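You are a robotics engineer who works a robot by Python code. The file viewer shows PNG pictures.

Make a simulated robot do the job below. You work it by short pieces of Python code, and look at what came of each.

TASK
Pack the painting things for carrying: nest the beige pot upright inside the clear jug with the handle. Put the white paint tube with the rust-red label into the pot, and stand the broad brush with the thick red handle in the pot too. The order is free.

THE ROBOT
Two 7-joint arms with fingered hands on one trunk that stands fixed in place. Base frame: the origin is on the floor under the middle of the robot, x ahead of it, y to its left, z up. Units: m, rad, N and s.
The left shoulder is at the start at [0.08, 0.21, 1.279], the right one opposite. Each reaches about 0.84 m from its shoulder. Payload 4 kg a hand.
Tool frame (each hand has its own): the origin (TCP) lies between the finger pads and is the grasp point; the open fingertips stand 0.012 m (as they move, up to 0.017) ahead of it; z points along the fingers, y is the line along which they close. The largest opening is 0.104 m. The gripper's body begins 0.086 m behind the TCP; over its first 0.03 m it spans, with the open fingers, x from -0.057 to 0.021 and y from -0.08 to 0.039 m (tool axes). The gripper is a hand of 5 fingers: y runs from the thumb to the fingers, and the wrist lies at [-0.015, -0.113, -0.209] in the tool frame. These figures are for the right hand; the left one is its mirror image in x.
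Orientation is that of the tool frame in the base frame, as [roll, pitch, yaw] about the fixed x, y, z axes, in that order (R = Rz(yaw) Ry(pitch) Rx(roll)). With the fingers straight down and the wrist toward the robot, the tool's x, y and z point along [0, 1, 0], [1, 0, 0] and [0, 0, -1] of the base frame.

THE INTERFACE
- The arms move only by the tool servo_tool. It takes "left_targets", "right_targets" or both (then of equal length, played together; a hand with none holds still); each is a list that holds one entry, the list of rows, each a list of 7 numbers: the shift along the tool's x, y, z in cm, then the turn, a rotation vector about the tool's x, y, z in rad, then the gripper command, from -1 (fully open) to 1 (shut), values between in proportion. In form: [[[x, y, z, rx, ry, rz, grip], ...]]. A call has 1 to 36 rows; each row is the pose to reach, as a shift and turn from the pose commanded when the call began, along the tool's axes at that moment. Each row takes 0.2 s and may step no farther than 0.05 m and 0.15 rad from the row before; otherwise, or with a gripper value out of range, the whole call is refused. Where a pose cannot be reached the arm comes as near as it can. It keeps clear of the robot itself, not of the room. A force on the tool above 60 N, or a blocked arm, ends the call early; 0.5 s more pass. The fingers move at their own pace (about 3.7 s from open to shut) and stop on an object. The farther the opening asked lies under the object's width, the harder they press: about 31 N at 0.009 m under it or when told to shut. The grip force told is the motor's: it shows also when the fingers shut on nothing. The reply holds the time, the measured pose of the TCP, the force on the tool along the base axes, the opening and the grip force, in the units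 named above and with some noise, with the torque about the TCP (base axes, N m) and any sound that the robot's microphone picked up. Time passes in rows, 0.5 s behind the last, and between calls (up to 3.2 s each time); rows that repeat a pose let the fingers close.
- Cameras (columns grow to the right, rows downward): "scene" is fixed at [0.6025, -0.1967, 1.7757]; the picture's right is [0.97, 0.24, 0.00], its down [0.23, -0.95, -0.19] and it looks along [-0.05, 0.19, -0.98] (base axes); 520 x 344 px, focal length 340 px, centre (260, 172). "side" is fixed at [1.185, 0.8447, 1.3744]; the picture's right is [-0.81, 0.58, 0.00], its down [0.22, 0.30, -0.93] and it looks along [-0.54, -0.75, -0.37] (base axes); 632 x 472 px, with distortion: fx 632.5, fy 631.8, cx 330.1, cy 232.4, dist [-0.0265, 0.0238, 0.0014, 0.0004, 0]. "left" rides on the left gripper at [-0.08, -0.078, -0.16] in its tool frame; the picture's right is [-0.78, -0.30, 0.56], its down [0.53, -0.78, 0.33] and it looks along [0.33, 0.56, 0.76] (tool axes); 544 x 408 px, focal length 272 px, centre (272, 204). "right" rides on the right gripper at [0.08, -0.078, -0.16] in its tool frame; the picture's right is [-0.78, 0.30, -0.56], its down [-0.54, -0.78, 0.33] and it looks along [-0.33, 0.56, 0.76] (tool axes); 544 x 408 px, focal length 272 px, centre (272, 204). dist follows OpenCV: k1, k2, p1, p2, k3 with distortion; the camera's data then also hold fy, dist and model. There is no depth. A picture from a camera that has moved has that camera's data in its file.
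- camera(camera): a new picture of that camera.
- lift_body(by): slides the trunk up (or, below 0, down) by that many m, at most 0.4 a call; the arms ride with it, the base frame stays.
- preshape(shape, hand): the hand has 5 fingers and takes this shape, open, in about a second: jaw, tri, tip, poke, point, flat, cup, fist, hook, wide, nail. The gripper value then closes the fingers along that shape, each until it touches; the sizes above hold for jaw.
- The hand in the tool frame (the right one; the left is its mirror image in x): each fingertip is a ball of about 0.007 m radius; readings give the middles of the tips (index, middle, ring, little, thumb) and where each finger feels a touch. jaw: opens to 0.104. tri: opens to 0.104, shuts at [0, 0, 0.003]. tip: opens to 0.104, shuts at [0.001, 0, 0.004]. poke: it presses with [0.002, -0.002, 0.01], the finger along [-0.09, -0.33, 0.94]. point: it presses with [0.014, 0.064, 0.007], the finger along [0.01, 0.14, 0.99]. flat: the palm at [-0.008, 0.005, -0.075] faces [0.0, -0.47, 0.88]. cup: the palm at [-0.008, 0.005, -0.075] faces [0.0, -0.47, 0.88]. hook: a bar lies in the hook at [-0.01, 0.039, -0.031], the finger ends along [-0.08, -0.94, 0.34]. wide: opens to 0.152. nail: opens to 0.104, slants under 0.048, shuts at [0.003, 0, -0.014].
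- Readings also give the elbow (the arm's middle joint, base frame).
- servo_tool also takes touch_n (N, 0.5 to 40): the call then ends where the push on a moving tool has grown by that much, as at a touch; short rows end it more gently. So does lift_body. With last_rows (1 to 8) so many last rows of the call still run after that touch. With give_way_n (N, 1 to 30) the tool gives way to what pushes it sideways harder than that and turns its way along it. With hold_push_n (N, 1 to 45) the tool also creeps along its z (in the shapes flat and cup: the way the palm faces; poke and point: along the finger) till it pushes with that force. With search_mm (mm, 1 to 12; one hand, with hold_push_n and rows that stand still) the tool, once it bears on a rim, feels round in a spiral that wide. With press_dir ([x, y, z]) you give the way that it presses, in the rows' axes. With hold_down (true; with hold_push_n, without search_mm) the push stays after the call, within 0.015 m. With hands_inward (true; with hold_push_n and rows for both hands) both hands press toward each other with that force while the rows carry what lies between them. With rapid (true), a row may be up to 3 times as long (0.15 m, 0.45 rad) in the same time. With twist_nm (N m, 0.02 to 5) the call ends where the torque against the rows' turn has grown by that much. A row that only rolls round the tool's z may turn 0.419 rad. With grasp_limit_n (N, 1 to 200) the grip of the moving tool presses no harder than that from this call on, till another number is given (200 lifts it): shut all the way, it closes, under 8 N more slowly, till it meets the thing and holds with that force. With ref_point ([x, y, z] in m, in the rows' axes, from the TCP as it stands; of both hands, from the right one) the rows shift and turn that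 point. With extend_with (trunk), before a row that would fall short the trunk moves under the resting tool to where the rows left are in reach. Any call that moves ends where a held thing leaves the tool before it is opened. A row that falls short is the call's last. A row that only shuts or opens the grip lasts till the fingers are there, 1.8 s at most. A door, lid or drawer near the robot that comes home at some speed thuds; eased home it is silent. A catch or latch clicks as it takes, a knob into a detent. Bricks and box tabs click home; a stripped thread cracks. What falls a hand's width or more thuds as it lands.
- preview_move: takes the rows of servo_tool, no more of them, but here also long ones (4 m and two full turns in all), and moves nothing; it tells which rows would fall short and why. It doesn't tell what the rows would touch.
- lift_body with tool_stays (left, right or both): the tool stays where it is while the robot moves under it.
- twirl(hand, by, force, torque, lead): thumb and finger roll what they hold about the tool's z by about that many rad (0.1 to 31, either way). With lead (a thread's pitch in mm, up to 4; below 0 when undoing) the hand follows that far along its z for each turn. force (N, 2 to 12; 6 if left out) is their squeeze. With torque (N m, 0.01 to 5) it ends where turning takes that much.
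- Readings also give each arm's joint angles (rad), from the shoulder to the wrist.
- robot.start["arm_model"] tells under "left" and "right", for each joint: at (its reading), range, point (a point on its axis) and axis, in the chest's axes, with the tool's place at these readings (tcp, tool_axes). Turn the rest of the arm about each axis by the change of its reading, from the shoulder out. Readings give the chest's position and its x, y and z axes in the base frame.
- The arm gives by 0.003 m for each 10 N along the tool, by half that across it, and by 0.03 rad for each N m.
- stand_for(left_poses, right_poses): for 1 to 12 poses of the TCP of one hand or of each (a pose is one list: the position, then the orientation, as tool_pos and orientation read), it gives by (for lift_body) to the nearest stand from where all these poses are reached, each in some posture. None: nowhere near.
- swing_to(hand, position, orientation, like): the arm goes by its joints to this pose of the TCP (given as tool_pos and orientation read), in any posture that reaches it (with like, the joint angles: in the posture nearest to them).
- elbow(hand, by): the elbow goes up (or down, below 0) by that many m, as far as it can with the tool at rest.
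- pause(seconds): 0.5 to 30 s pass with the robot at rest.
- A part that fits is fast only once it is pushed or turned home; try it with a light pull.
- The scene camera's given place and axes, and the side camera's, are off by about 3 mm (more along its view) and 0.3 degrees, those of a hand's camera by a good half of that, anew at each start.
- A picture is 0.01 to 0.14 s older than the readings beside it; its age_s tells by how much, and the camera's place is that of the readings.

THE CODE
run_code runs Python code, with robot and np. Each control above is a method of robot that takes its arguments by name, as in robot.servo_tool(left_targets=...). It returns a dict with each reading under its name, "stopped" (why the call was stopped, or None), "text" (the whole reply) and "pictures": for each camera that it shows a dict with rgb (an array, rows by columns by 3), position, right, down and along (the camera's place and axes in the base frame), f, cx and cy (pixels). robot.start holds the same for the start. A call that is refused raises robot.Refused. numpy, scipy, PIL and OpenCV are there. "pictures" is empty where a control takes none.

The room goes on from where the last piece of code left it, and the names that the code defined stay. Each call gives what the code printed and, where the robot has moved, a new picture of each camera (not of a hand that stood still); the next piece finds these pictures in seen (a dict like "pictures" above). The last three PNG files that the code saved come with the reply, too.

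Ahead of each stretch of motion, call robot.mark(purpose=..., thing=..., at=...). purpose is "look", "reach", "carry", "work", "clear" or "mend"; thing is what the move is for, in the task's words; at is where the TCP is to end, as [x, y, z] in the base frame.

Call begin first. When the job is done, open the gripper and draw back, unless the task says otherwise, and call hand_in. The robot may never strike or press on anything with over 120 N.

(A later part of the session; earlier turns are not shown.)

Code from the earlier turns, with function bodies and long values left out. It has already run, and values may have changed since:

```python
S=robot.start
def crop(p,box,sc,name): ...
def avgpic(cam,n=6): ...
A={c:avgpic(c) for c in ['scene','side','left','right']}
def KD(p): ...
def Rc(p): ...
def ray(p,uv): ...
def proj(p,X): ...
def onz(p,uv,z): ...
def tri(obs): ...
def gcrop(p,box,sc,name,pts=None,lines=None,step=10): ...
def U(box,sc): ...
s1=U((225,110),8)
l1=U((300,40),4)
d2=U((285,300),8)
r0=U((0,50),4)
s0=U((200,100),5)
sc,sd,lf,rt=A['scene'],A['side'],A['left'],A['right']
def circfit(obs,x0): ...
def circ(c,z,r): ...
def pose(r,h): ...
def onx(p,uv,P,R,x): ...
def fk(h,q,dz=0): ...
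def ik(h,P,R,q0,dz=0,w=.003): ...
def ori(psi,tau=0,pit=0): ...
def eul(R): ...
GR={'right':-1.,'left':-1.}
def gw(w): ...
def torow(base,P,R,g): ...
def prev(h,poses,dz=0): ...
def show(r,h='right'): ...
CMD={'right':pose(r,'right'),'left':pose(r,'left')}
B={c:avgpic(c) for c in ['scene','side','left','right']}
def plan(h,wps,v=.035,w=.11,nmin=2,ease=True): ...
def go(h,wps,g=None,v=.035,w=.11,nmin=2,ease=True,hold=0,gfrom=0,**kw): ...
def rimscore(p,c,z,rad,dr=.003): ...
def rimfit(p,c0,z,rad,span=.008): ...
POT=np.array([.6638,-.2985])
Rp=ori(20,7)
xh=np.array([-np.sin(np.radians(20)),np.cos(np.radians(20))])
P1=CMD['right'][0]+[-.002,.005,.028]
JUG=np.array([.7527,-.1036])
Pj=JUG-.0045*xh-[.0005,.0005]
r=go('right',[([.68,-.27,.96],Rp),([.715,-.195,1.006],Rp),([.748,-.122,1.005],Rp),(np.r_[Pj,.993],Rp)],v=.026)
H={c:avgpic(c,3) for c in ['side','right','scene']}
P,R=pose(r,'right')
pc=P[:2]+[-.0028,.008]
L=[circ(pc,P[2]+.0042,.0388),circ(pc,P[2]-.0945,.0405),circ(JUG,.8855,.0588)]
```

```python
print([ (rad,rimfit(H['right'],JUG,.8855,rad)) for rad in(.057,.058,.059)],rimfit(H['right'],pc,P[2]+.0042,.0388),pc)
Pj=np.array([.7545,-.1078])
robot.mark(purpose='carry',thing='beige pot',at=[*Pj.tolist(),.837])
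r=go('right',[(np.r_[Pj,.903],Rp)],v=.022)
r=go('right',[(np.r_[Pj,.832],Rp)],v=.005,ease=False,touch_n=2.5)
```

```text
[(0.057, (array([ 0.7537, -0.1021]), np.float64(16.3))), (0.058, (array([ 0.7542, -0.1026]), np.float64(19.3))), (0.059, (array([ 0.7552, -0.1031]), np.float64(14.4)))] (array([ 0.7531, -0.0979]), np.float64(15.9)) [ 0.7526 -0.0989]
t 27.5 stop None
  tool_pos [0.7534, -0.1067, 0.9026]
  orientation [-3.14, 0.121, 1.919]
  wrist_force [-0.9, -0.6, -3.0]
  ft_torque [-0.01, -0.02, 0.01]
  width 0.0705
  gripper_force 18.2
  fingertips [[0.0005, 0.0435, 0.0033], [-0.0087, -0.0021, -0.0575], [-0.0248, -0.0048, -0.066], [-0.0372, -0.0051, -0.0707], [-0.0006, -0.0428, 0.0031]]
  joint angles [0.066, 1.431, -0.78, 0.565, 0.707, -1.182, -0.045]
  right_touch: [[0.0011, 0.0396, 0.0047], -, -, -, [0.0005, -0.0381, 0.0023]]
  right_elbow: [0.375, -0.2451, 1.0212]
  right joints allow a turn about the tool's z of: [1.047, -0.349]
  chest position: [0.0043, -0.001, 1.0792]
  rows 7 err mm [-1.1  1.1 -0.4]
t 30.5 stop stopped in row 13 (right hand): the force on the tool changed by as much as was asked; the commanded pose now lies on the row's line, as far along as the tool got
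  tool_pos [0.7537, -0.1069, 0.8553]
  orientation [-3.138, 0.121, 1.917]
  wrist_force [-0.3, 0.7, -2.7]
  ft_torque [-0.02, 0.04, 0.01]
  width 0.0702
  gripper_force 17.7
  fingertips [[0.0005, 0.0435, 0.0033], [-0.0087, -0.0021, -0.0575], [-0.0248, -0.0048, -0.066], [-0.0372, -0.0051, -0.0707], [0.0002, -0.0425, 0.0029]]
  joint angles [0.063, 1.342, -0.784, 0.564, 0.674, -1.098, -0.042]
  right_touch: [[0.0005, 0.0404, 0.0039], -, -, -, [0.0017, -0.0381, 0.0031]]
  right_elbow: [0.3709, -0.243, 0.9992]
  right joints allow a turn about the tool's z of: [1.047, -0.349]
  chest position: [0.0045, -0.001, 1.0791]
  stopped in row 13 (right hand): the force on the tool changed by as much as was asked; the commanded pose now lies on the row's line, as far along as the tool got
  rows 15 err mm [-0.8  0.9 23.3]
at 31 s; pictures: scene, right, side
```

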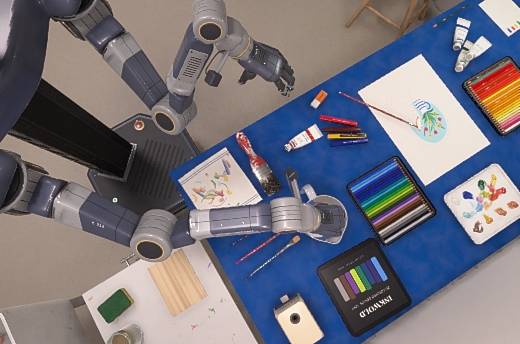

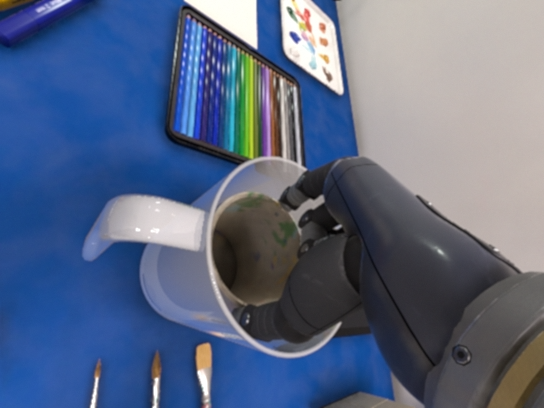

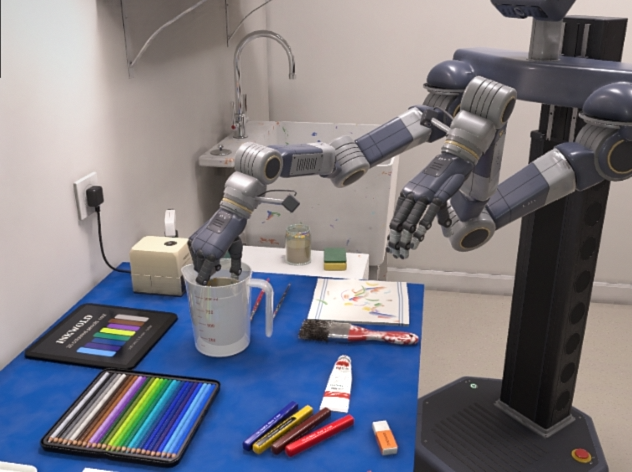

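```python
H={c:avgpic(c,4) for c in ['side','right','scene']}
P,R=pose(r,'right'); pc=P[:2]+[-.0023,.009]
L=[circ(JUG,.8855,.0585),circ([.7532,-.1034],.7422,.0504)]
print([ (rad,rimfit(H['right'],JUG,.8855,rad)) for rad in(.057,.058,.059)])
gcrop(H['right'],(130,145,380,370),5,'b.png',step=20)
gcrop(H['side'],(160,215,290,365),7,'a.png',lines=L)
gcrop(H['scene'],(280,170,380,270),8,'c.png',lines=L)
```

```text
[(0.057, (array([ 0.7512, -0.1026]), np.float64(22.3))), (0.058, (array([ 0.7522, -0.1031]), np.float64(20.4))), (0.059, (array([ 0.7527, -0.1046]), np.float64(14.0)))]
at 31 s; pictures: b.png, a.png, c.png
```

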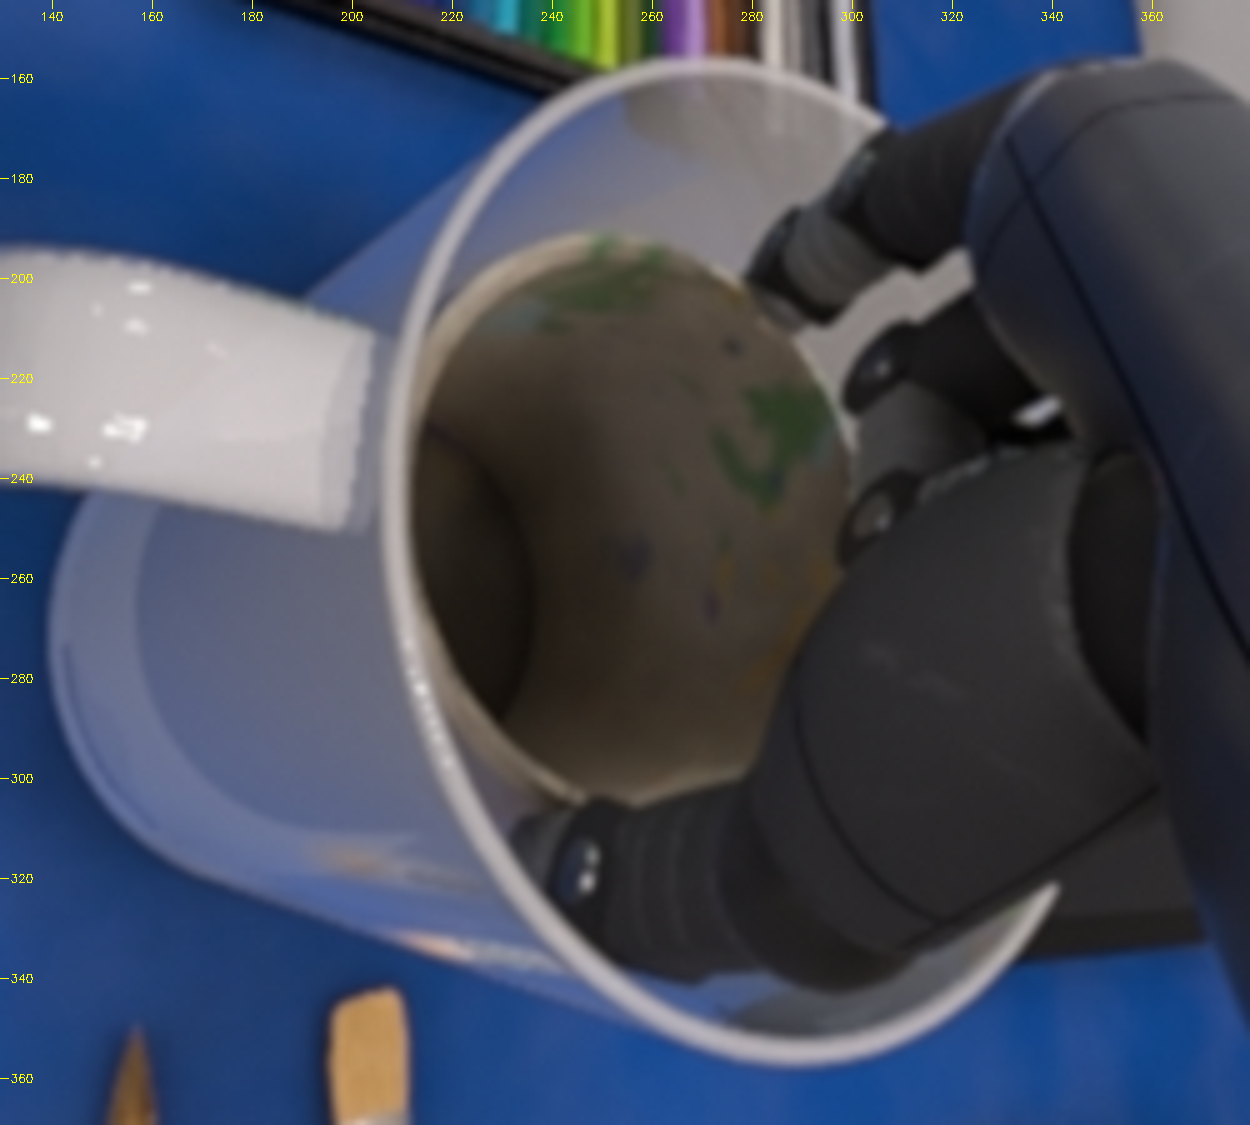

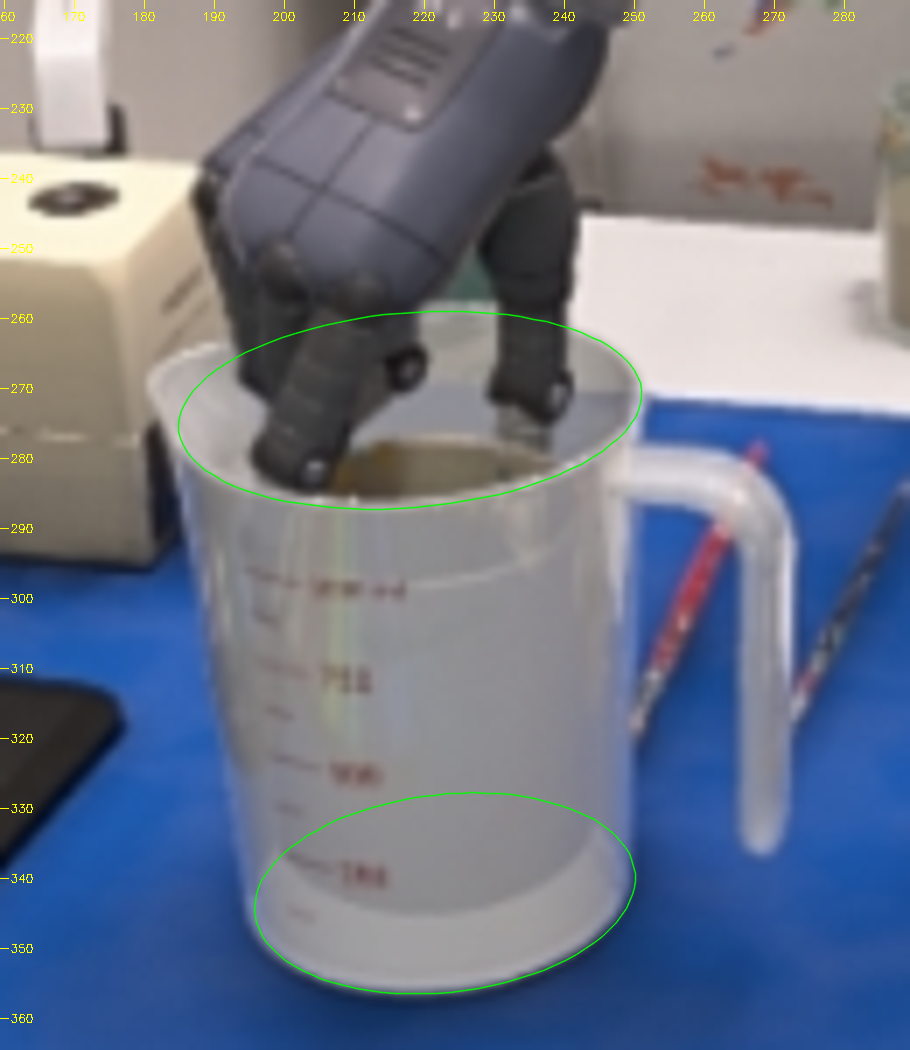

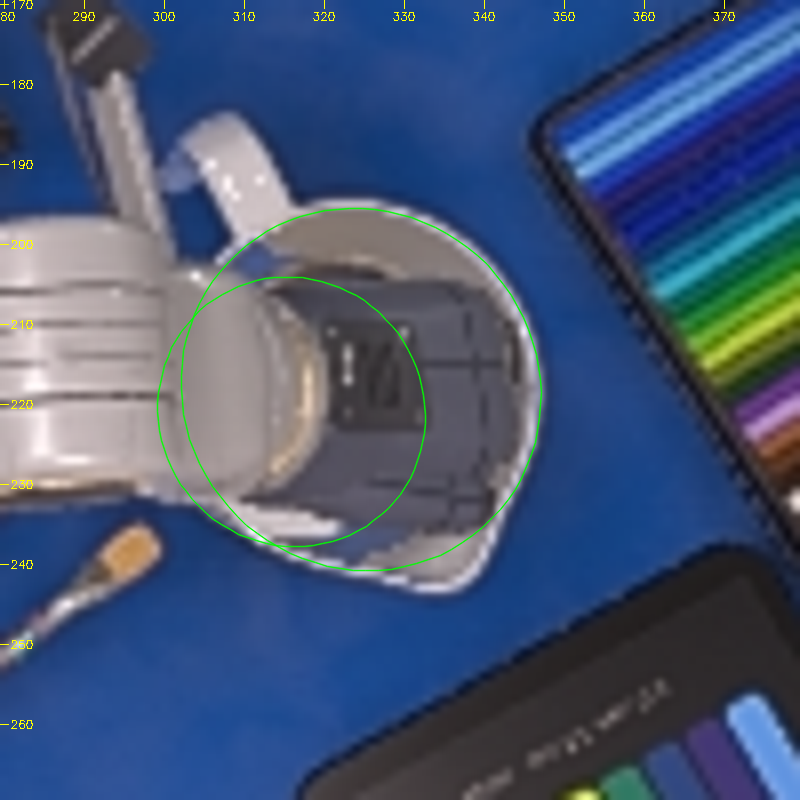

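```python
a3=U((160,215),7); b4=U((130,145),5)
for n,a,b in [('iPIPpin',(313,468),(848,175)),('thIPpin',(557,393),(580,868)),('thIPc',(532,388),(610,875)),('iPIPc',(292,462),(868,215)),('mDIPpin',(407,368),(868,515)),('thMCP',(532,280),(760,868))]:
    X,e=tri([(H['side'],a3(*a)+[.5,.5]),(H['right'],b4(*b))]); print(n,(R.T@(X-P)).round(4),e)
jo=[(H['right'],b4(*a)) for a in [(398,480),(480,190),(700,70),(870,122),(800,1052),(1030,925),(500,880),(620,995)]]+[(H['side'],a3(*a)) for a in [(645,395),(370,507),(560,470),(480,303)]]+[(H['scene'],U((280,170),8)(*a)) for a in [(360,203),(480,265),(537,380),(260,530)]]
x,e=circfit(jo,[.752,-.103,.885,.058]); print(x,e,'jug centre from TCP along y,x:',(x[:2]-P[:2])@R[:2,1],(x[:2]-P[:2])@xh)
```

```text
iPIPpin [ 0.0122  0.0447 -0.0336] [[0.7, 0.7], [2.6, 0.0]]
thIPpin [ 0.0097 -0.0464 -0.0176] [[0.1, 0.1], [0.5, -0.0]]
thIPc [ 0.0039 -0.0448 -0.0164] [[0.7, 0.5], [3.0, -0.1]]
iPIPc [ 0.005   0.044  -0.0312] [[1.0, 1.1], [3.8, 0.1]]
mDIPpin [-0.0014 -0.0017 -0.0381] [[0.4, 0.5], [2.0, 0.1]]
thMCP [ 0.0041 -0.0447 -0.0476] [[1.3, 1.3], [7.3, 0.3]]
[ 0.7508 -0.1028  0.886   0.0571] [-1.1 -0.1 -0.4  0.4 -1.2  0.1  1.7  0.1  0.2  0.6 -0.1  1.1  0.7 -0.
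  0.8  0. ] jug centre from TCP along y,x: -0.0013387772576417144 0.0048445981608666614
at 31 s; pictures: none, as the robot has not moved
```

```python
robot.mark(purpose='clear',thing='beige pot',at=CMD['right'][0].tolist())
ws=[.069,.072,.075,.075,.078,.078]
r=robot.servo_tool(right_targets=[[[0,0,0,0,0,0,gw(w)] for w in ws]]); GR['right']=gw(ws[-1]); show(r)
gcrop(avgpic('side',3),(160,215,290,365),7,'a.png',lines=L)
```

```text
t 32.2 stop None
  tool_pos [0.7542, -0.1063, 0.854]
  orientation [-3.14, 0.121, 1.919]
  wrist_force [-1.0, 0.1, 1.1]
  ft_torque [0.01, 0.05, -0.03]
  width 0.0679
  gripper_force 0.0
  fingertips [[0.0002, 0.038, 0.0044], [-0.0086, -0.0041, -0.0513], [-0.0251, -0.0057, -0.0589], [-0.0359, -0.0084, -0.0652], [0.0, -0.0377, 0.0028]]
  joint angles [0.065, 1.344, -0.782, 0.562, 0.675, -1.098, -0.045]
  right_mean force: [0.28, 0.25, -1.2]
  right_touch: [-, -, -, -, [-0.0006, -0.0404, 0.012]]
  right_elbow: [0.3709, -0.243, 0.9992]
  right joints allow a turn about the tool's z of: [1.047, -0.349]
  chest position: [0.0038, -0.0009, 1.0792]
at 32 s; pictures: scene, side, a.png
```

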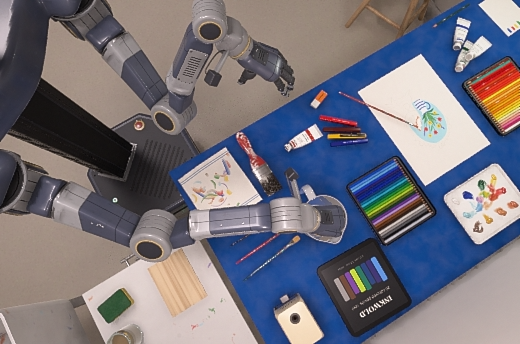

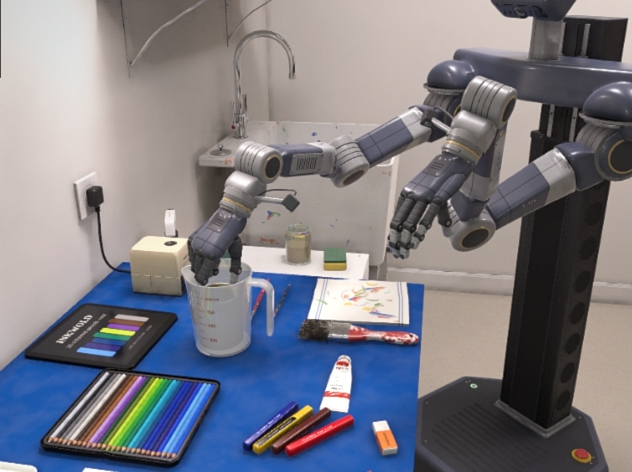

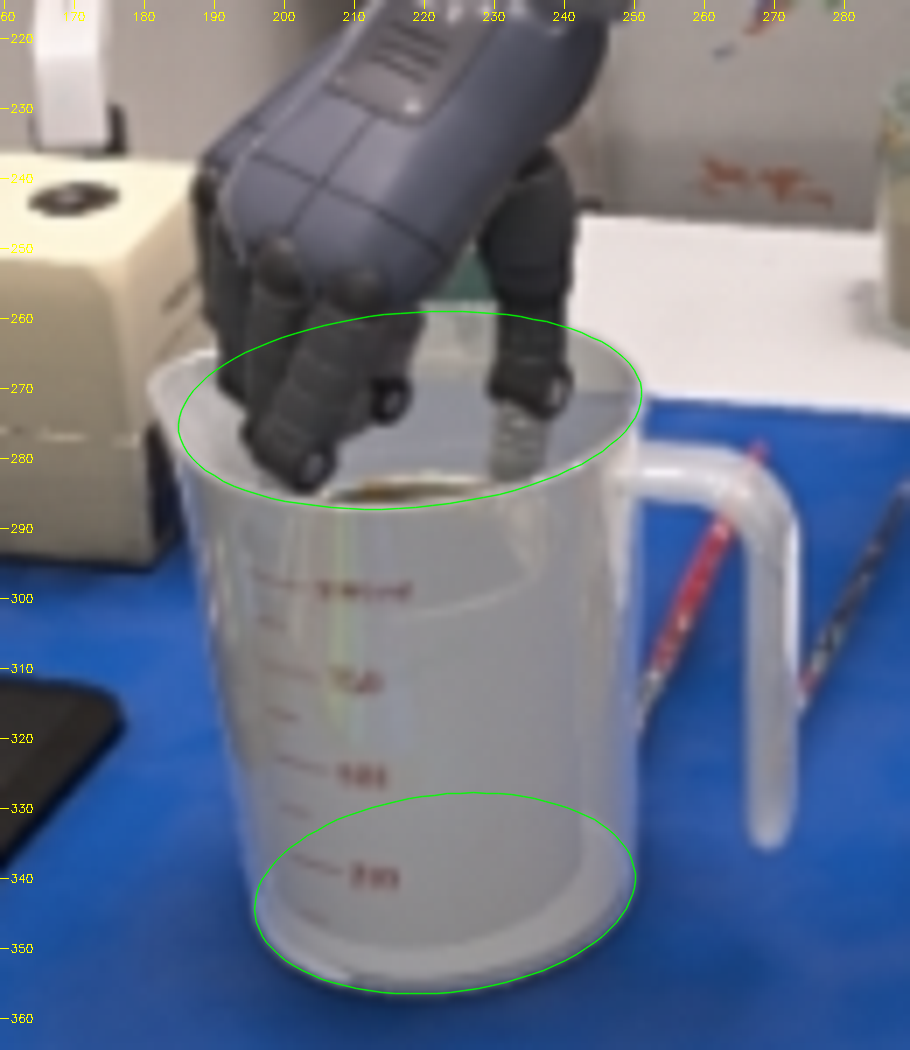

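```python
H={c:avgpic(c,4) for c in ['right','left']}
gcrop(H['right'],(130,145,380,370),4,'b.png',step=20,lines=[circ(JUG,.8855,.0575),circ(JUG,.842,.0388)])
l2=U((295,125),5); BL=B['left']
F={'T1':[(sc,s1(724,110)),(lf,l1(202,781)),(sd,d2(502,902)),(BL,l2(87,410))],
'T2':[(sc,s1(787,204)),(lf,l1(226,708)),(sd,d2(275,878)),(BL,l2(125,291))],
'capface':[(sc,s1(488,312)),(lf,l1(440,793)),(BL,l2(462,395))],
'band1':[(sc,s1(650,157)),(BL,l2(179,423)),(sd,d2(519,770))],
'band2':[(sc,s1(709,245)),(BL,l2(214,305)),(sd,d2(313,752))],
'redspot':[(sc,s1(528,283)),(BL,l2(392,381)),(sd,d2(462,503))],
'hole':[(sc,s1(122,205)),(BL,l2(785,925)),(sd,d2(1010,288))],
'ferr1':[(sc,s1(328,425)),(BL,l2(779,433)),(sd,d2(506,308))],
'ferr2':[(sc,s1(378,498)),(BL,l2(813,300)),(sd,d2(348,302))],
'clothA':[(sc,s1(304,715)),(BL,l2(1213,138)),(rt,r0(162,585))],
'clothB':[(sc,s0(130,236)),(BL,l2(1117,1012)),(sd,d2(993,191))]}
for k,v in F.items(): print(k,*tri(v))
ct=np.array([-.7071,-.7071]); nt=np.array([.7071,-.7071]); T0=np.array([.7036,.1816])
for nm,pp,z in [('capend',[(472,285),(510,338)],.754),('capbase',[(495,268),(530,318)],.754),('sh',[(512,256),(548,313)],.753),('m',[(560,212),(612,296)],.749),('band',[(650,157),(709,245)],.744),('tail',[(724,110),(787,204)],.741)]:
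    print(nm,[(round((onz(sc,s1(*a),z)[:2]-T0)@ct,4),round((onz(sc,s1(*a),z)[:2]-T0)@nt,4)) for a in pp])
for nm,pp,z in [('capend',[(462,354),(450,440)],.754),('capbase',[(420,358),(408,428)],.754),('sh',[(400,337),(385,434)],.753),('m',[(310,318),(290,438)],.749),('band',[(214,305),(179,423)],.744),('tail',[(125,291),(87,410)],.741)]:
    print('L',nm,[(round((onz(BL,l2(*a),z)[:2]-T0)@ct,4),round((onz(BL,l2(*a),z)[:2]-T0)@nt,4)) for a in pp])
gcrop(H['left'],(300,165,410,230),10,'a.png')
gcrop(A['scene'],(440,5,505,80),10,'c.png')
```

```text
T1 [0.6873 0.1978 0.7407] [[0.0, 0.2], [0.0, 0.1], [0.9, 0.2], [-0.2, -0.6]]
T2 [0.7195 0.1657 0.7407] [[-0.0, 0.2], [-0.3, -0.1], [0.8, 0.2], [0.2, -0.4]]
capface [0.6146 0.0926 0.7525] [[0.3, -0.2], [0.8, -0.1], [-0.2, 0.4]]
band1 [0.6621 0.1703 0.7444] [[-0.1, 0.2], [-0.2, -0.8], [0.9, 0.3]]
band2 [0.6927 0.1408 0.7443] [[0.0, 0.1], [0.0, -0.7], [0.8, 0.3]]
redspot [0.6273 0.1046 0.7596] [[0.3, 0.1], [0.6, -0.7], [1.1, 0.1]]
hole [0.4642 0.0989 0.753 ] [[-0.3, 0.2], [-0.9, -1.3], [0.6, 0.0]]
ferr1 [0.5637 0.0335 0.7504] [[-0.0, -0.0], [0.0, -0.4], [0.2, 0.1]]
ferr2 [0.5901 0.0086 0.7498] [[0.1, 0.6], [-1.0, 0.3], [0.6, -0.3]]
clothA [ 0.5804 -0.0781  0.7473] [[-0.3, 0.0], [-2.2, -1.2], [-0.4, 0.8]]
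clothB [0.4285 0.0539 0.7458] [[-0.5, 0.1], [-1.6, -2.1], [0.6, 0.0]]
capend [(np.float64(0.1269), np.float64(-0.0119)), (np.float64(0.1256), np.float64(0.0138))]
capbase [(np.float64(0.1156), np.float64(-0.0131)), (np.float64(0.1147), np.float64(0.011))]
sh [(np.float64(0.1071), np.float64(-0.014)), (np.float64(0.1074), np.float64(0.0128))]
m [(np.float64(0.0805), np.float64(-0.0202)), (np.float64(0.0815), np.float64(0.0192))]
band [(np.float64(0.0365), np.float64(-0.0219)), (np.float64(0.0363), np.float64(0.0207))]
tail [(np.float64(-0.0002), np.float64(-0.0237)), (np.float64(-0.0002), np.float64(0.0221))]
L capend [(np.float64(0.1232), np.float64(0.0125)), (np.float64(0.1268), np.float64(-0.0137))]
L capbase [(np.float64(0.1118), np.float64(0.0094)), (np.float64(0.1144), np.float64(-0.0125))]
L sh [(np.float64(0.1039), np.float64(0.0153)), (np.float64(0.1081), np.float64(-0.0153))]
L m [(np.float64(0.073), np.float64(0.0186)), (np.float64(0.0786), np.float64(-0.0213))]
L band [(np.float64(0.0368), np.float64(0.02)), (np.float64(0.0381), np.float64(-0.0226))]
L tail [(np.float64(0.0), np.float64(0.0215)), (np.float64(0.001), np.float64(-0.024))]
at 32 s; pictures: b.png, a.png, c.png
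```

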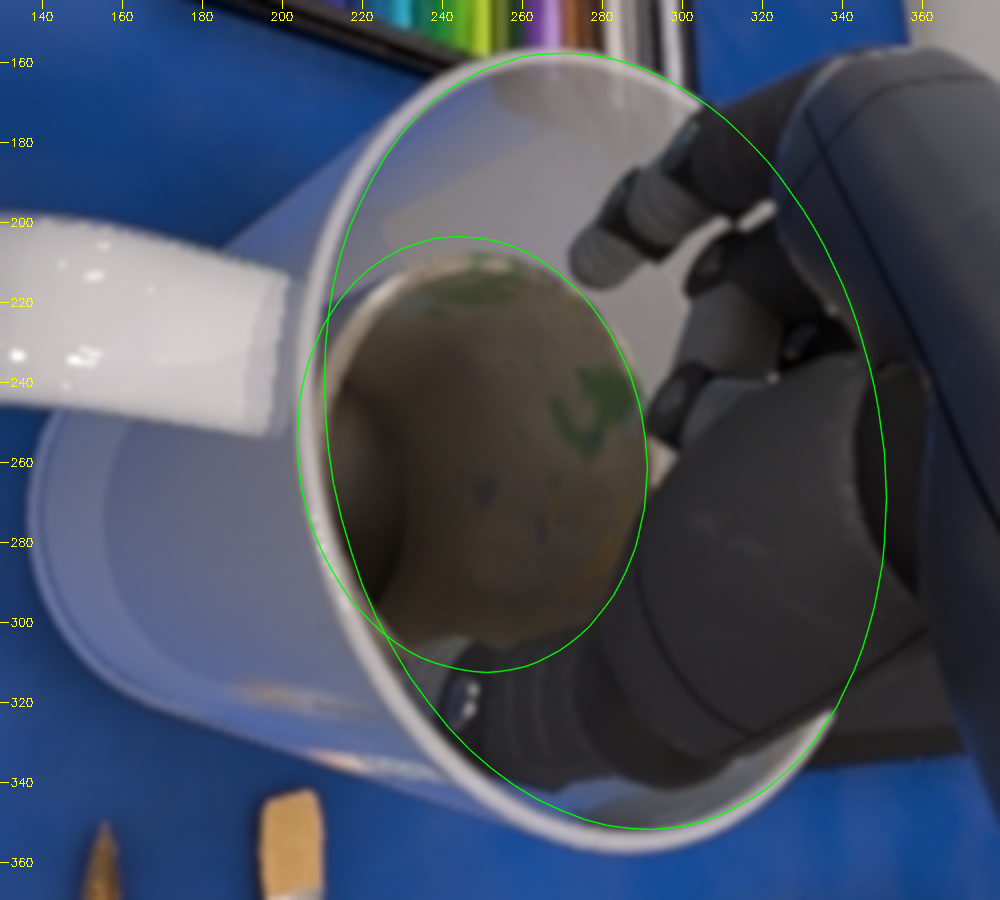

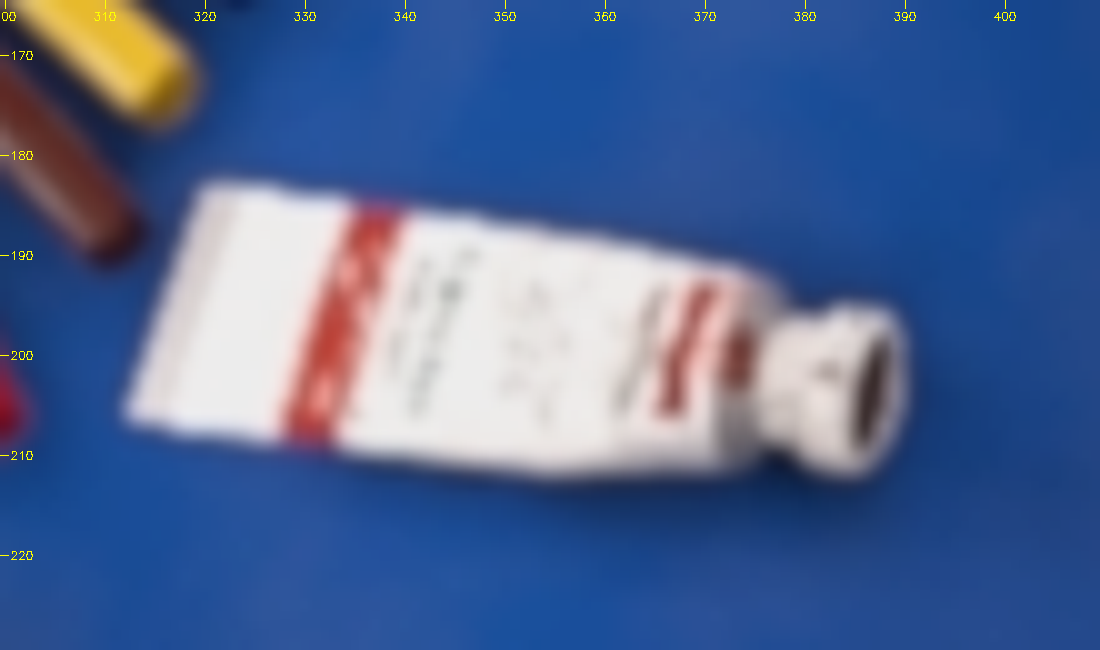

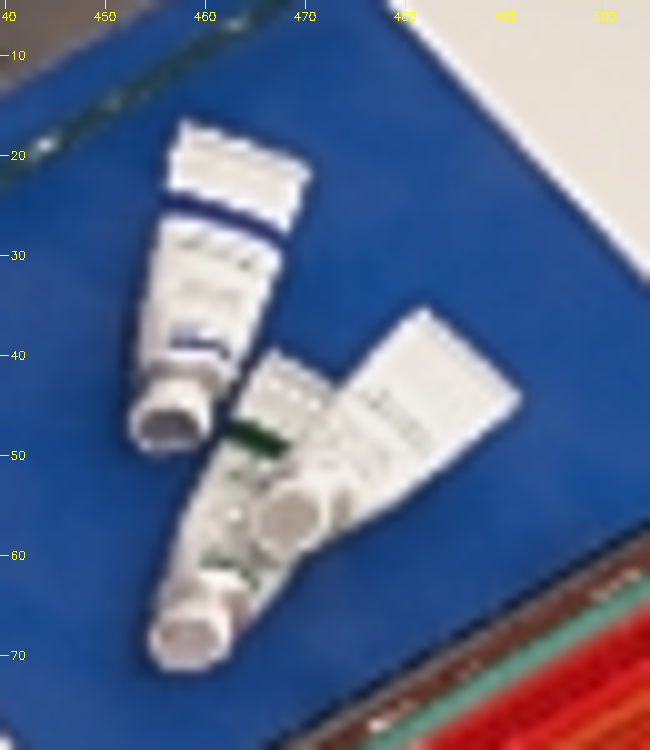

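```python
def handcaps(w):
    k=(w-.022)/.049
    ch=[[(.011,.028,-.079,.012),(.005,.033+.011*k,-.033,.009),(.002,.026+.02*k,-.01,.008),(0,.007+w/2,.004,.0075)],
    [(.008,-.029,-.088,.016),(.003,-.037-.007*k,-.047,.012),(.002,-.029-.016*k,-.017,.0095),(0,-.007-w/2,.003,.008)],
    [(-.013,.03,-.081,.012),(-.012,.034,-.035,.009),(-.01,.003,-.031,.008)],[(-.033,.024,-.083,.011),(-.03,.027,-.04,.009),(-.027,0,-.038,.008)],[(-.048,.012,-.085,.011),(-.045,.014,-.047,.009),(-.04,-.004,-.046,.008)],
    [(.005,.018,-.088,.018),(-.003,-.04,-.125,.026)],[(-.042,.005,-.088,.016),(-.028,-.04,-.125,.026)],[(-.015,-.06,-.14,.038),(-.015,-.09,-.18,.04),(-.015,-.113,-.209,.058)],
    [(.085,-.086,-.172,.024),(.084,-.086,-.172,.024)],[(.08,-.086,-.172,.012),(0,-.08,-.165,.012)]]
    names=['index','thumb','middle','ring','little','palmI','palmL','wrist','cam','camarm']; out=[];nm=[]
    for n,c in zip(names,ch):
        c=np.array(c)
        for i in range(len(c)-1):
            for t in np.linspace(0,1,7): out.append(c[i]*(1-t)+c[i+1]*t); nm.append(n)
    return np.array(out),nm
from scipy.spatial import cKDTree
def seg(a,b,n=12): return np.linspace(a,b,n)
def obstacles():
    jug=np.vstack([circ(JUG,z,.0494+(z-.742)/.144*.008) for z in np.linspace(.742,.886,25)])
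    hd=np.array([-.55,.835]); hp=np.array([.835,.55])
    han=np.vstack([seg(np.r_[JUG+.057*hd+o*hp,.879],np.r_[JUG+.097*hd+o*hp,.877]) for o in(-.01,0,.01)]+[seg(np.r_[JUG+.1*hd+o*hp,.87],np.r_[JUG+.098*hd+o*hp,.77]) for o in(-.01,0,.01)])
    return {'jug':cKDTree(jug),'handle':cKDTree(han)}
def clear(path,w,q,extra=None,verbose=True):
    ob=obstacles(); hc,nm=handcaps(w)
    if extra is not None: hc=np.vstack([hc,extra]); nm=nm+['held']*len(extra)
    lc,_=handcaps(.104); lp=(lc[:,:3]*[-1,1,1])@CMD['left'][1].T+CMD['left'][0]
    lj=fk('left',S['left_joint angles'],-.2)[2]; lp=np.vstack([lp,seg(lj[3],lj[5]),seg(lj[1],lj[3])]); lr=np.r_[lc[:,3]+.01,[.06]*24]
    for i,(P,R) in enumerate(path):
        q,e=ik('right',P-[.003,-.002,0],R,q,-.2); J=fk('right',q,-.2)[2]
        X=np.vstack([hc[:,:3]@R.T+P,seg(J[3],J[5])]); rr=np.r_[hc[:,3],[.055]*12]; N=nm+['fore']*12; s=''
        for k,t in ob.items():
            d=t.query(X)[0]-rr; s+=f' {k} {d.min():.3f}({N[d.argmin()]})'
        d=X[:,2]-rr-.739; s+=f' table {d.min():.3f}({N[d.argmin()]})'
        d=(np.linalg.norm(X[:,None]-lp[None],axis=2)-lr[None]).min(1)-rr; s+=f' left {d.min():.3f}({N[d.argmin()]})'
        if verbose: print(i,P.round(3),q.round(2),f'{e:.3f}',s)
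    return q
JUG=np.array([.7505,-.104])
TG=np.r_[T0+.110*ct-.0005*nt,.7512]; Rt=ori(135,50); Pt=TG-Rt@[0,0,.0035]
Pnow=CMD['right'][0]
W=[(np.r_[Pnow[:2],.905],Rp),([.715,-.035,.93],ori(52,12)),([.655,.06,.875],ori(105,32)),(Pt+[-.008,-.008,.035],Rt)]
q=clear(plan('right',W,v=.03,w=.125),.055,np.array(r['right_joint angles']))
clear([(Pt,Rt)],.045,q)
```

```text
0 [ 0.754 -0.107  0.867] [ 0.06  1.37 -0.78  0.55  0.68 -1.12 -0.05] 0.000  jug 0.007(index) handle 0.045(thumb) table 0.116(index) left 0.167(cam)
1 [ 0.754 -0.107  0.888] [ 0.06  1.4  -0.77  0.55  0.69 -1.16 -0.05] 0.000  jug 0.011(index) handle 0.050(thumb) table 0.137(index) left 0.167(cam)
2 [ 0.754 -0.107  0.906] [ 0.06  1.44 -0.76  0.55  0.7  -1.18 -0.06] 0.000  jug 0.019(index) handle 0.055(thumb) table 0.156(index) left 0.167(cam)
3 [ 0.75  -0.1    0.915] [ 0.06  1.44 -0.76  0.57  0.72 -1.2  -0.11] 0.000  jug 0.025(index) handle 0.054(thumb) table 0.164(index) left 0.162(cam)
4 [ 0.742 -0.085  0.922] [ 0.06  1.44 -0.74  0.6   0.77 -1.22 -0.21] 0.000  jug 0.028(index) handle 0.049(thumb) table 0.171(index) left 0.156(cam)
5 [ 0.732 -0.066  0.926] [ 0.05  1.43 -0.73  0.63  0.82 -1.24 -0.34] 0.000  jug 0.029(index) handle 0.044(thumb) table 0.176(index) left 0.149(cam)
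6 [ 0.722 -0.048  0.929] [ 0.04  1.43 -0.72  0.66  0.87 -1.26 -0.46] 0.000  jug 0.032(thumb) handle 0.042(thumb) table 0.179(index) left 0.138(cam)
7 [ 0.714 -0.033  0.93 ] [ 0.03  1.42 -0.72  0.68  0.91 -1.27 -0.56] 0.000  jug 0.035(thumb) handle 0.042(thumb) table 0.180(index) left 0.130(cam)
8 [ 0.707 -0.021  0.929] [ 0.03  1.4  -0.72  0.71  0.94 -1.27 -0.65] 0.000  jug 0.038(thumb) handle 0.041(thumb) table 0.178(index) left 0.125(cam)
9 [ 0.7   -0.008  0.925] [ 0.02  1.38 -0.72  0.74  0.97 -1.27 -0.74] 0.000  jug 0.042(thumb) handle 0.038(thumb) table 0.175(index) left 0.124(cam)
10 [0.693 0.003 0.921] [ 0.02  1.36 -0.71  0.77  1.   -1.27 -0.84] 0.000  jug 0.046(thumb) handle 0.033(thumb) table 0.170(thumb) left 0.122(index)
11 [0.686 0.015 0.914] [ 0.02  1.33 -0.71  0.8   1.04 -1.26 -0.95] 0.000  jug 0.051(thumb) handle 0.029(thumb) table 0.164(thumb) left 0.108(index)
12 [0.68  0.026 0.907] [ 0.02  1.3  -0.71  0.83  1.07 -1.25 -1.07] 0.000  jug 0.058(thumb) handle 0.028(thumb) table 0.157(thumb) left 0.095(index)
13 [0.673 0.037 0.899] [ 0.02  1.27 -0.71  0.85  1.11 -1.24 -1.19] 0.000  jug 0.066(thumb) handle 0.031(thumb) table 0.149(thumb) left 0.086(index)
14 [0.666 0.046 0.89 ] [ 0.02  1.23 -0.71  0.87  1.14 -1.24 -1.31] 0.000  jug 0.075(thumb) handle 0.036(thumb) table 0.140(thumb) left 0.080(index)
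15 [0.659 0.055 0.881] [ 0.02  1.2  -0.71  0.88  1.18 -1.23 -1.43] 0.000  jug 0.084(thumb) handle 0.043(thumb) table 0.131(index) left 0.073(middle)
16 [0.652 0.063 0.871] [ 0.02  1.17 -0.7   0.89  1.21 -1.23 -1.54] 0.000  jug 0.092(thumb) handle 0.051(thumb) table 0.121(index) left 0.069(middle)
17 [0.645 0.071 0.859] [ 0.02  1.13 -0.7   0.9   1.25 -1.23 -1.67] 0.000  jug 0.101(thumb) handle 0.058(thumb) table 0.109(index) left 0.069(ring)
18 [0.638 0.077 0.844] [ 0.02  1.09 -0.69  0.9   1.3  -1.22 -1.82] 0.000  jug 0.105(wrist) handle 0.065(thumb) table 0.094(index) left 0.072(ring)
19 [0.63  0.084 0.827] [ 0.02  1.04 -0.67  0.88  1.35 -1.22 -1.99] 0.000  jug 0.094(wrist) handle 0.072(thumb) table 0.077(index) left 0.080(little)
20 [0.623 0.089 0.808] [ 0.02  1.   -0.65  0.84  1.41 -1.22 -2.18] 0.000  jug 0.074(wrist) handle 0.068(wrist) table 0.059(thumb) left 0.092(little)
21 [0.618 0.093 0.795] [ 0.01  0.98 -0.63  0.8   1.45 -1.24 -2.31] 0.000  jug 0.063(wrist) handle 0.064(wrist) table 0.046(index) left 0.102(little)
22 [0.616 0.094 0.788] [ 0.    0.97 -0.62  0.78  1.47 -1.24 -2.38] 0.000  jug 0.057(wrist) handle 0.063(wrist) table 0.039(index) left 0.108(little)
0 [0.624 0.102 0.753] [-0.06  0.98 -0.6   0.62  1.5  -1.2  -2.51] 0.000  jug 0.040(wrist) handle 0.051(wrist) table 0.004(index) left 0.132(little)
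at 32 s; pictures: none, as the robot has not moved
```

```python
W=[(np.r_[Pnow[:2],.905],Rp),([.715,-.035,.935],ori(52,12)),([.655,.06,.88],ori(105,32)),(Pt+[-.006,-.006,.035],Rt)]
robot.mark(purpose='reach',thing='white paint tube with the rust-red label',at=W[-1][0].tolist())
r=go('right',W,g=gw(.05),v=.03,w=.125)
K={c:avgpic(c,4) for c in ['side','right','left']}
def tubeline():
    prof=[(0,.0228,.7407),(.037,.0213,.7443),(.078,.0198,.748),(.104,.0145,.7505),(.109,.0105,.751),(.117,.0105,.7518),(.118,.0125,.7518),(.126,.0125,.7525)]
    return np.array([np.r_[T0+s*ct+(w-.0005)*nt,z] for s,w,z in prof]+[np.r_[T0+s*ct-(w+.0005)*nt,z] for s,w,z in prof[::-1]]+[np.r_[T0+.0223*nt,.7407]])
P,R=pose(r,'right'); tips=(np.array(r['right_fingertips'])@R.T+P)[[0,4]]
gcrop(K['right'],(130,150,370,380),4,'b.png',step=20,lines=[tubeline()],pts=tips)
gcrop(K['side'],(270,240,450,420),6,'a.png',lines=[tubeline()],pts=tips)
```

```text
t 38.2 stop None
  tool_pos [0.6183, 0.0957, 0.7865]
  orientation [-3.134, 0.872, -2.35]
  wrist_force [-0.9, 0.1, 0.8]
  ft_torque [0.01, 0.01, -0.01]
  width 0.049
  gripper_force 0.1
  fingertips [[-0.0004, 0.0317, 0.0043], [-0.0089, -0.0034, -0.0471], [-0.0248, -0.0067, -0.0549], [-0.0368, -0.0078, -0.0622], [-0.0006, -0.0332, 0.0026]]
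  joint angles [-0.005, 0.979, -0.621, 0.757, 1.475, -1.239, -2.4]
  right_elbow: [0.3192, -0.2186, 0.8987]
  right joints allow a turn about the tool's z of: [1.745, -1.396]
  chest position: [0.004, 0.0007, 1.0802]
  rows 23 err mm [ 0.7 -0.6 -1.9]
at 38 s; pictures: scene, right, side, b.png, a.png
```

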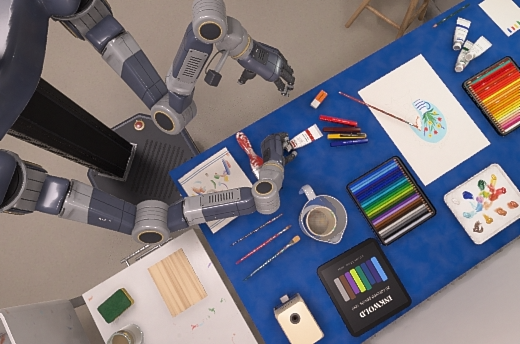

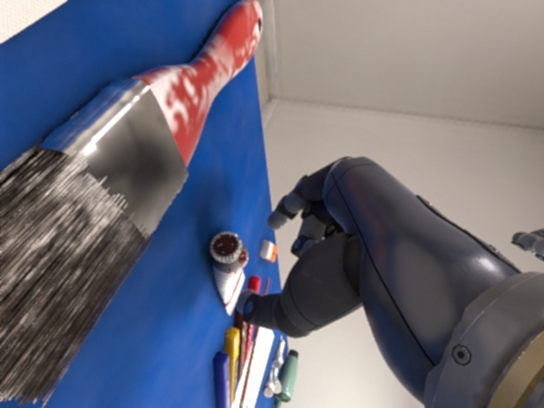

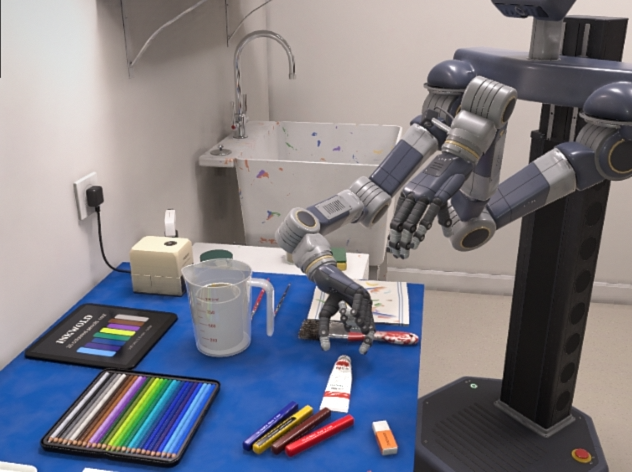

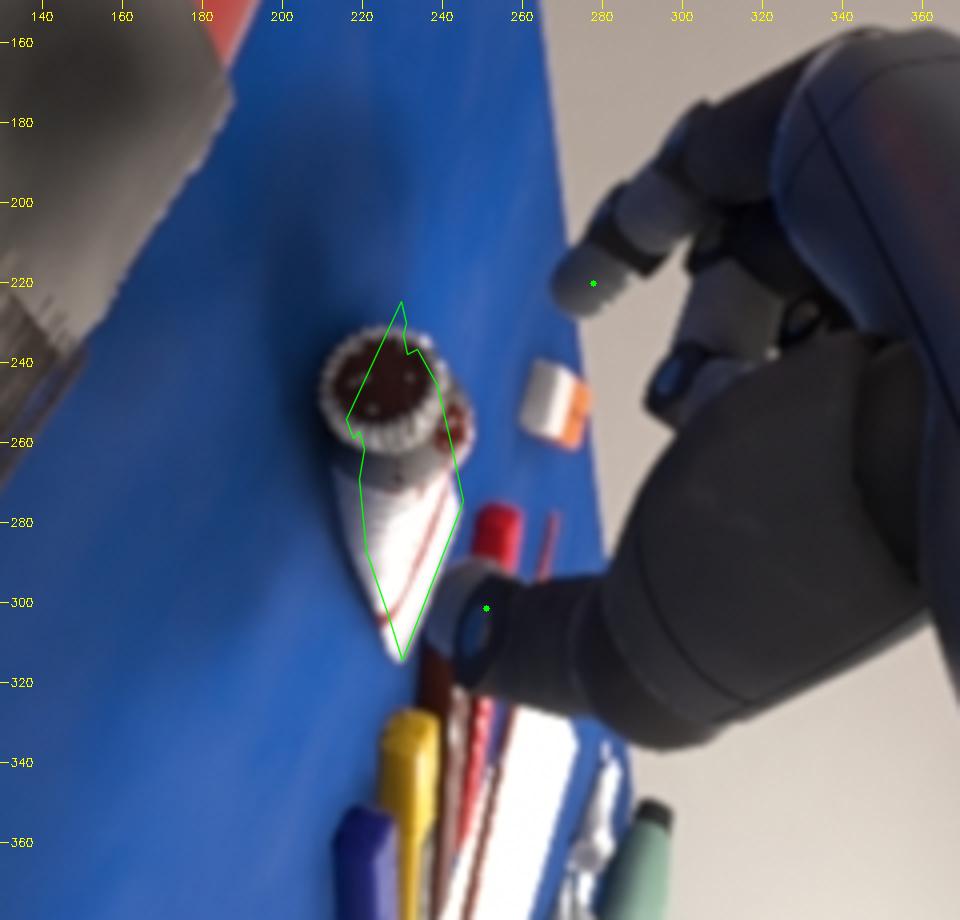

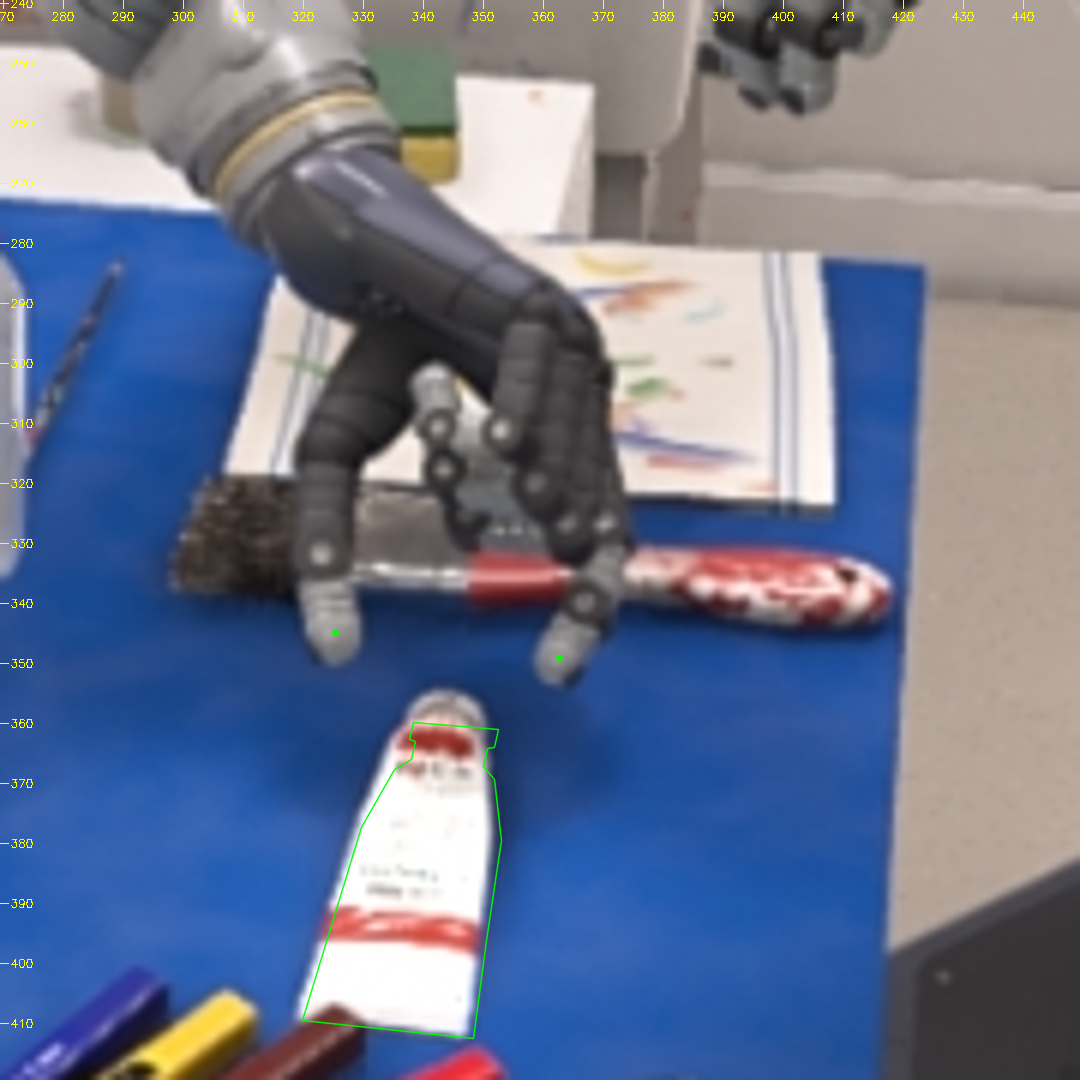

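```python
b5=U((130,150),4); a5=U((270,240),6); l3=U((300,165),10)
print('cap',tri([(K['right'],b5(382,379)),(H['left'],l3(872,395)),(sc,s1(490,311))]))
print('spot',tri([(K['right'],b5(452,428)),(H['left'],l3(735,368)),(sc,s1(528,283))]))
print(K['right']['position'])
K['scene']=avgpic('scene',6)
print('jug',rimfit(K['scene'],JUG,.8855,.058),rimfit(A['scene'],JUG,.8855,.058),'pot',rimfit(K['scene'],JUG,.842,.0388),rimfit(A['scene'],POT,.8387,.0388))
gcrop(K['scene'],(285,175,365,255),10,'c.png',lines=[circ(JUG,.8855,.0575),circ(JUG,.842,.0388)])
gcrop(K['right'],(0,0,280,290),4,'b.png',step=20)
```

```text
cap (array([0.6156, 0.0927, 0.7541]), [[-0.2, -2.8], [0.5, -1.0], [0.4, -0.2]])
spot (array([0.6265, 0.1053, 0.7638]), [[-0.9, -2.7], [0.7, -1.7], [0.2, -0.6]])
[ 0.5509 -0.0823  0.8269]
jug (array([ 0.75 , -0.103]), np.float64(24.3)) (array([ 0.7525, -0.103 ]), np.float64(21.5)) pot (array([ 0.7515, -0.109 ]), np.float64(32.7)) (array([ 0.6673, -0.3   ]), np.float64(20.4))
at 38 s; pictures: c.png, b.png
```

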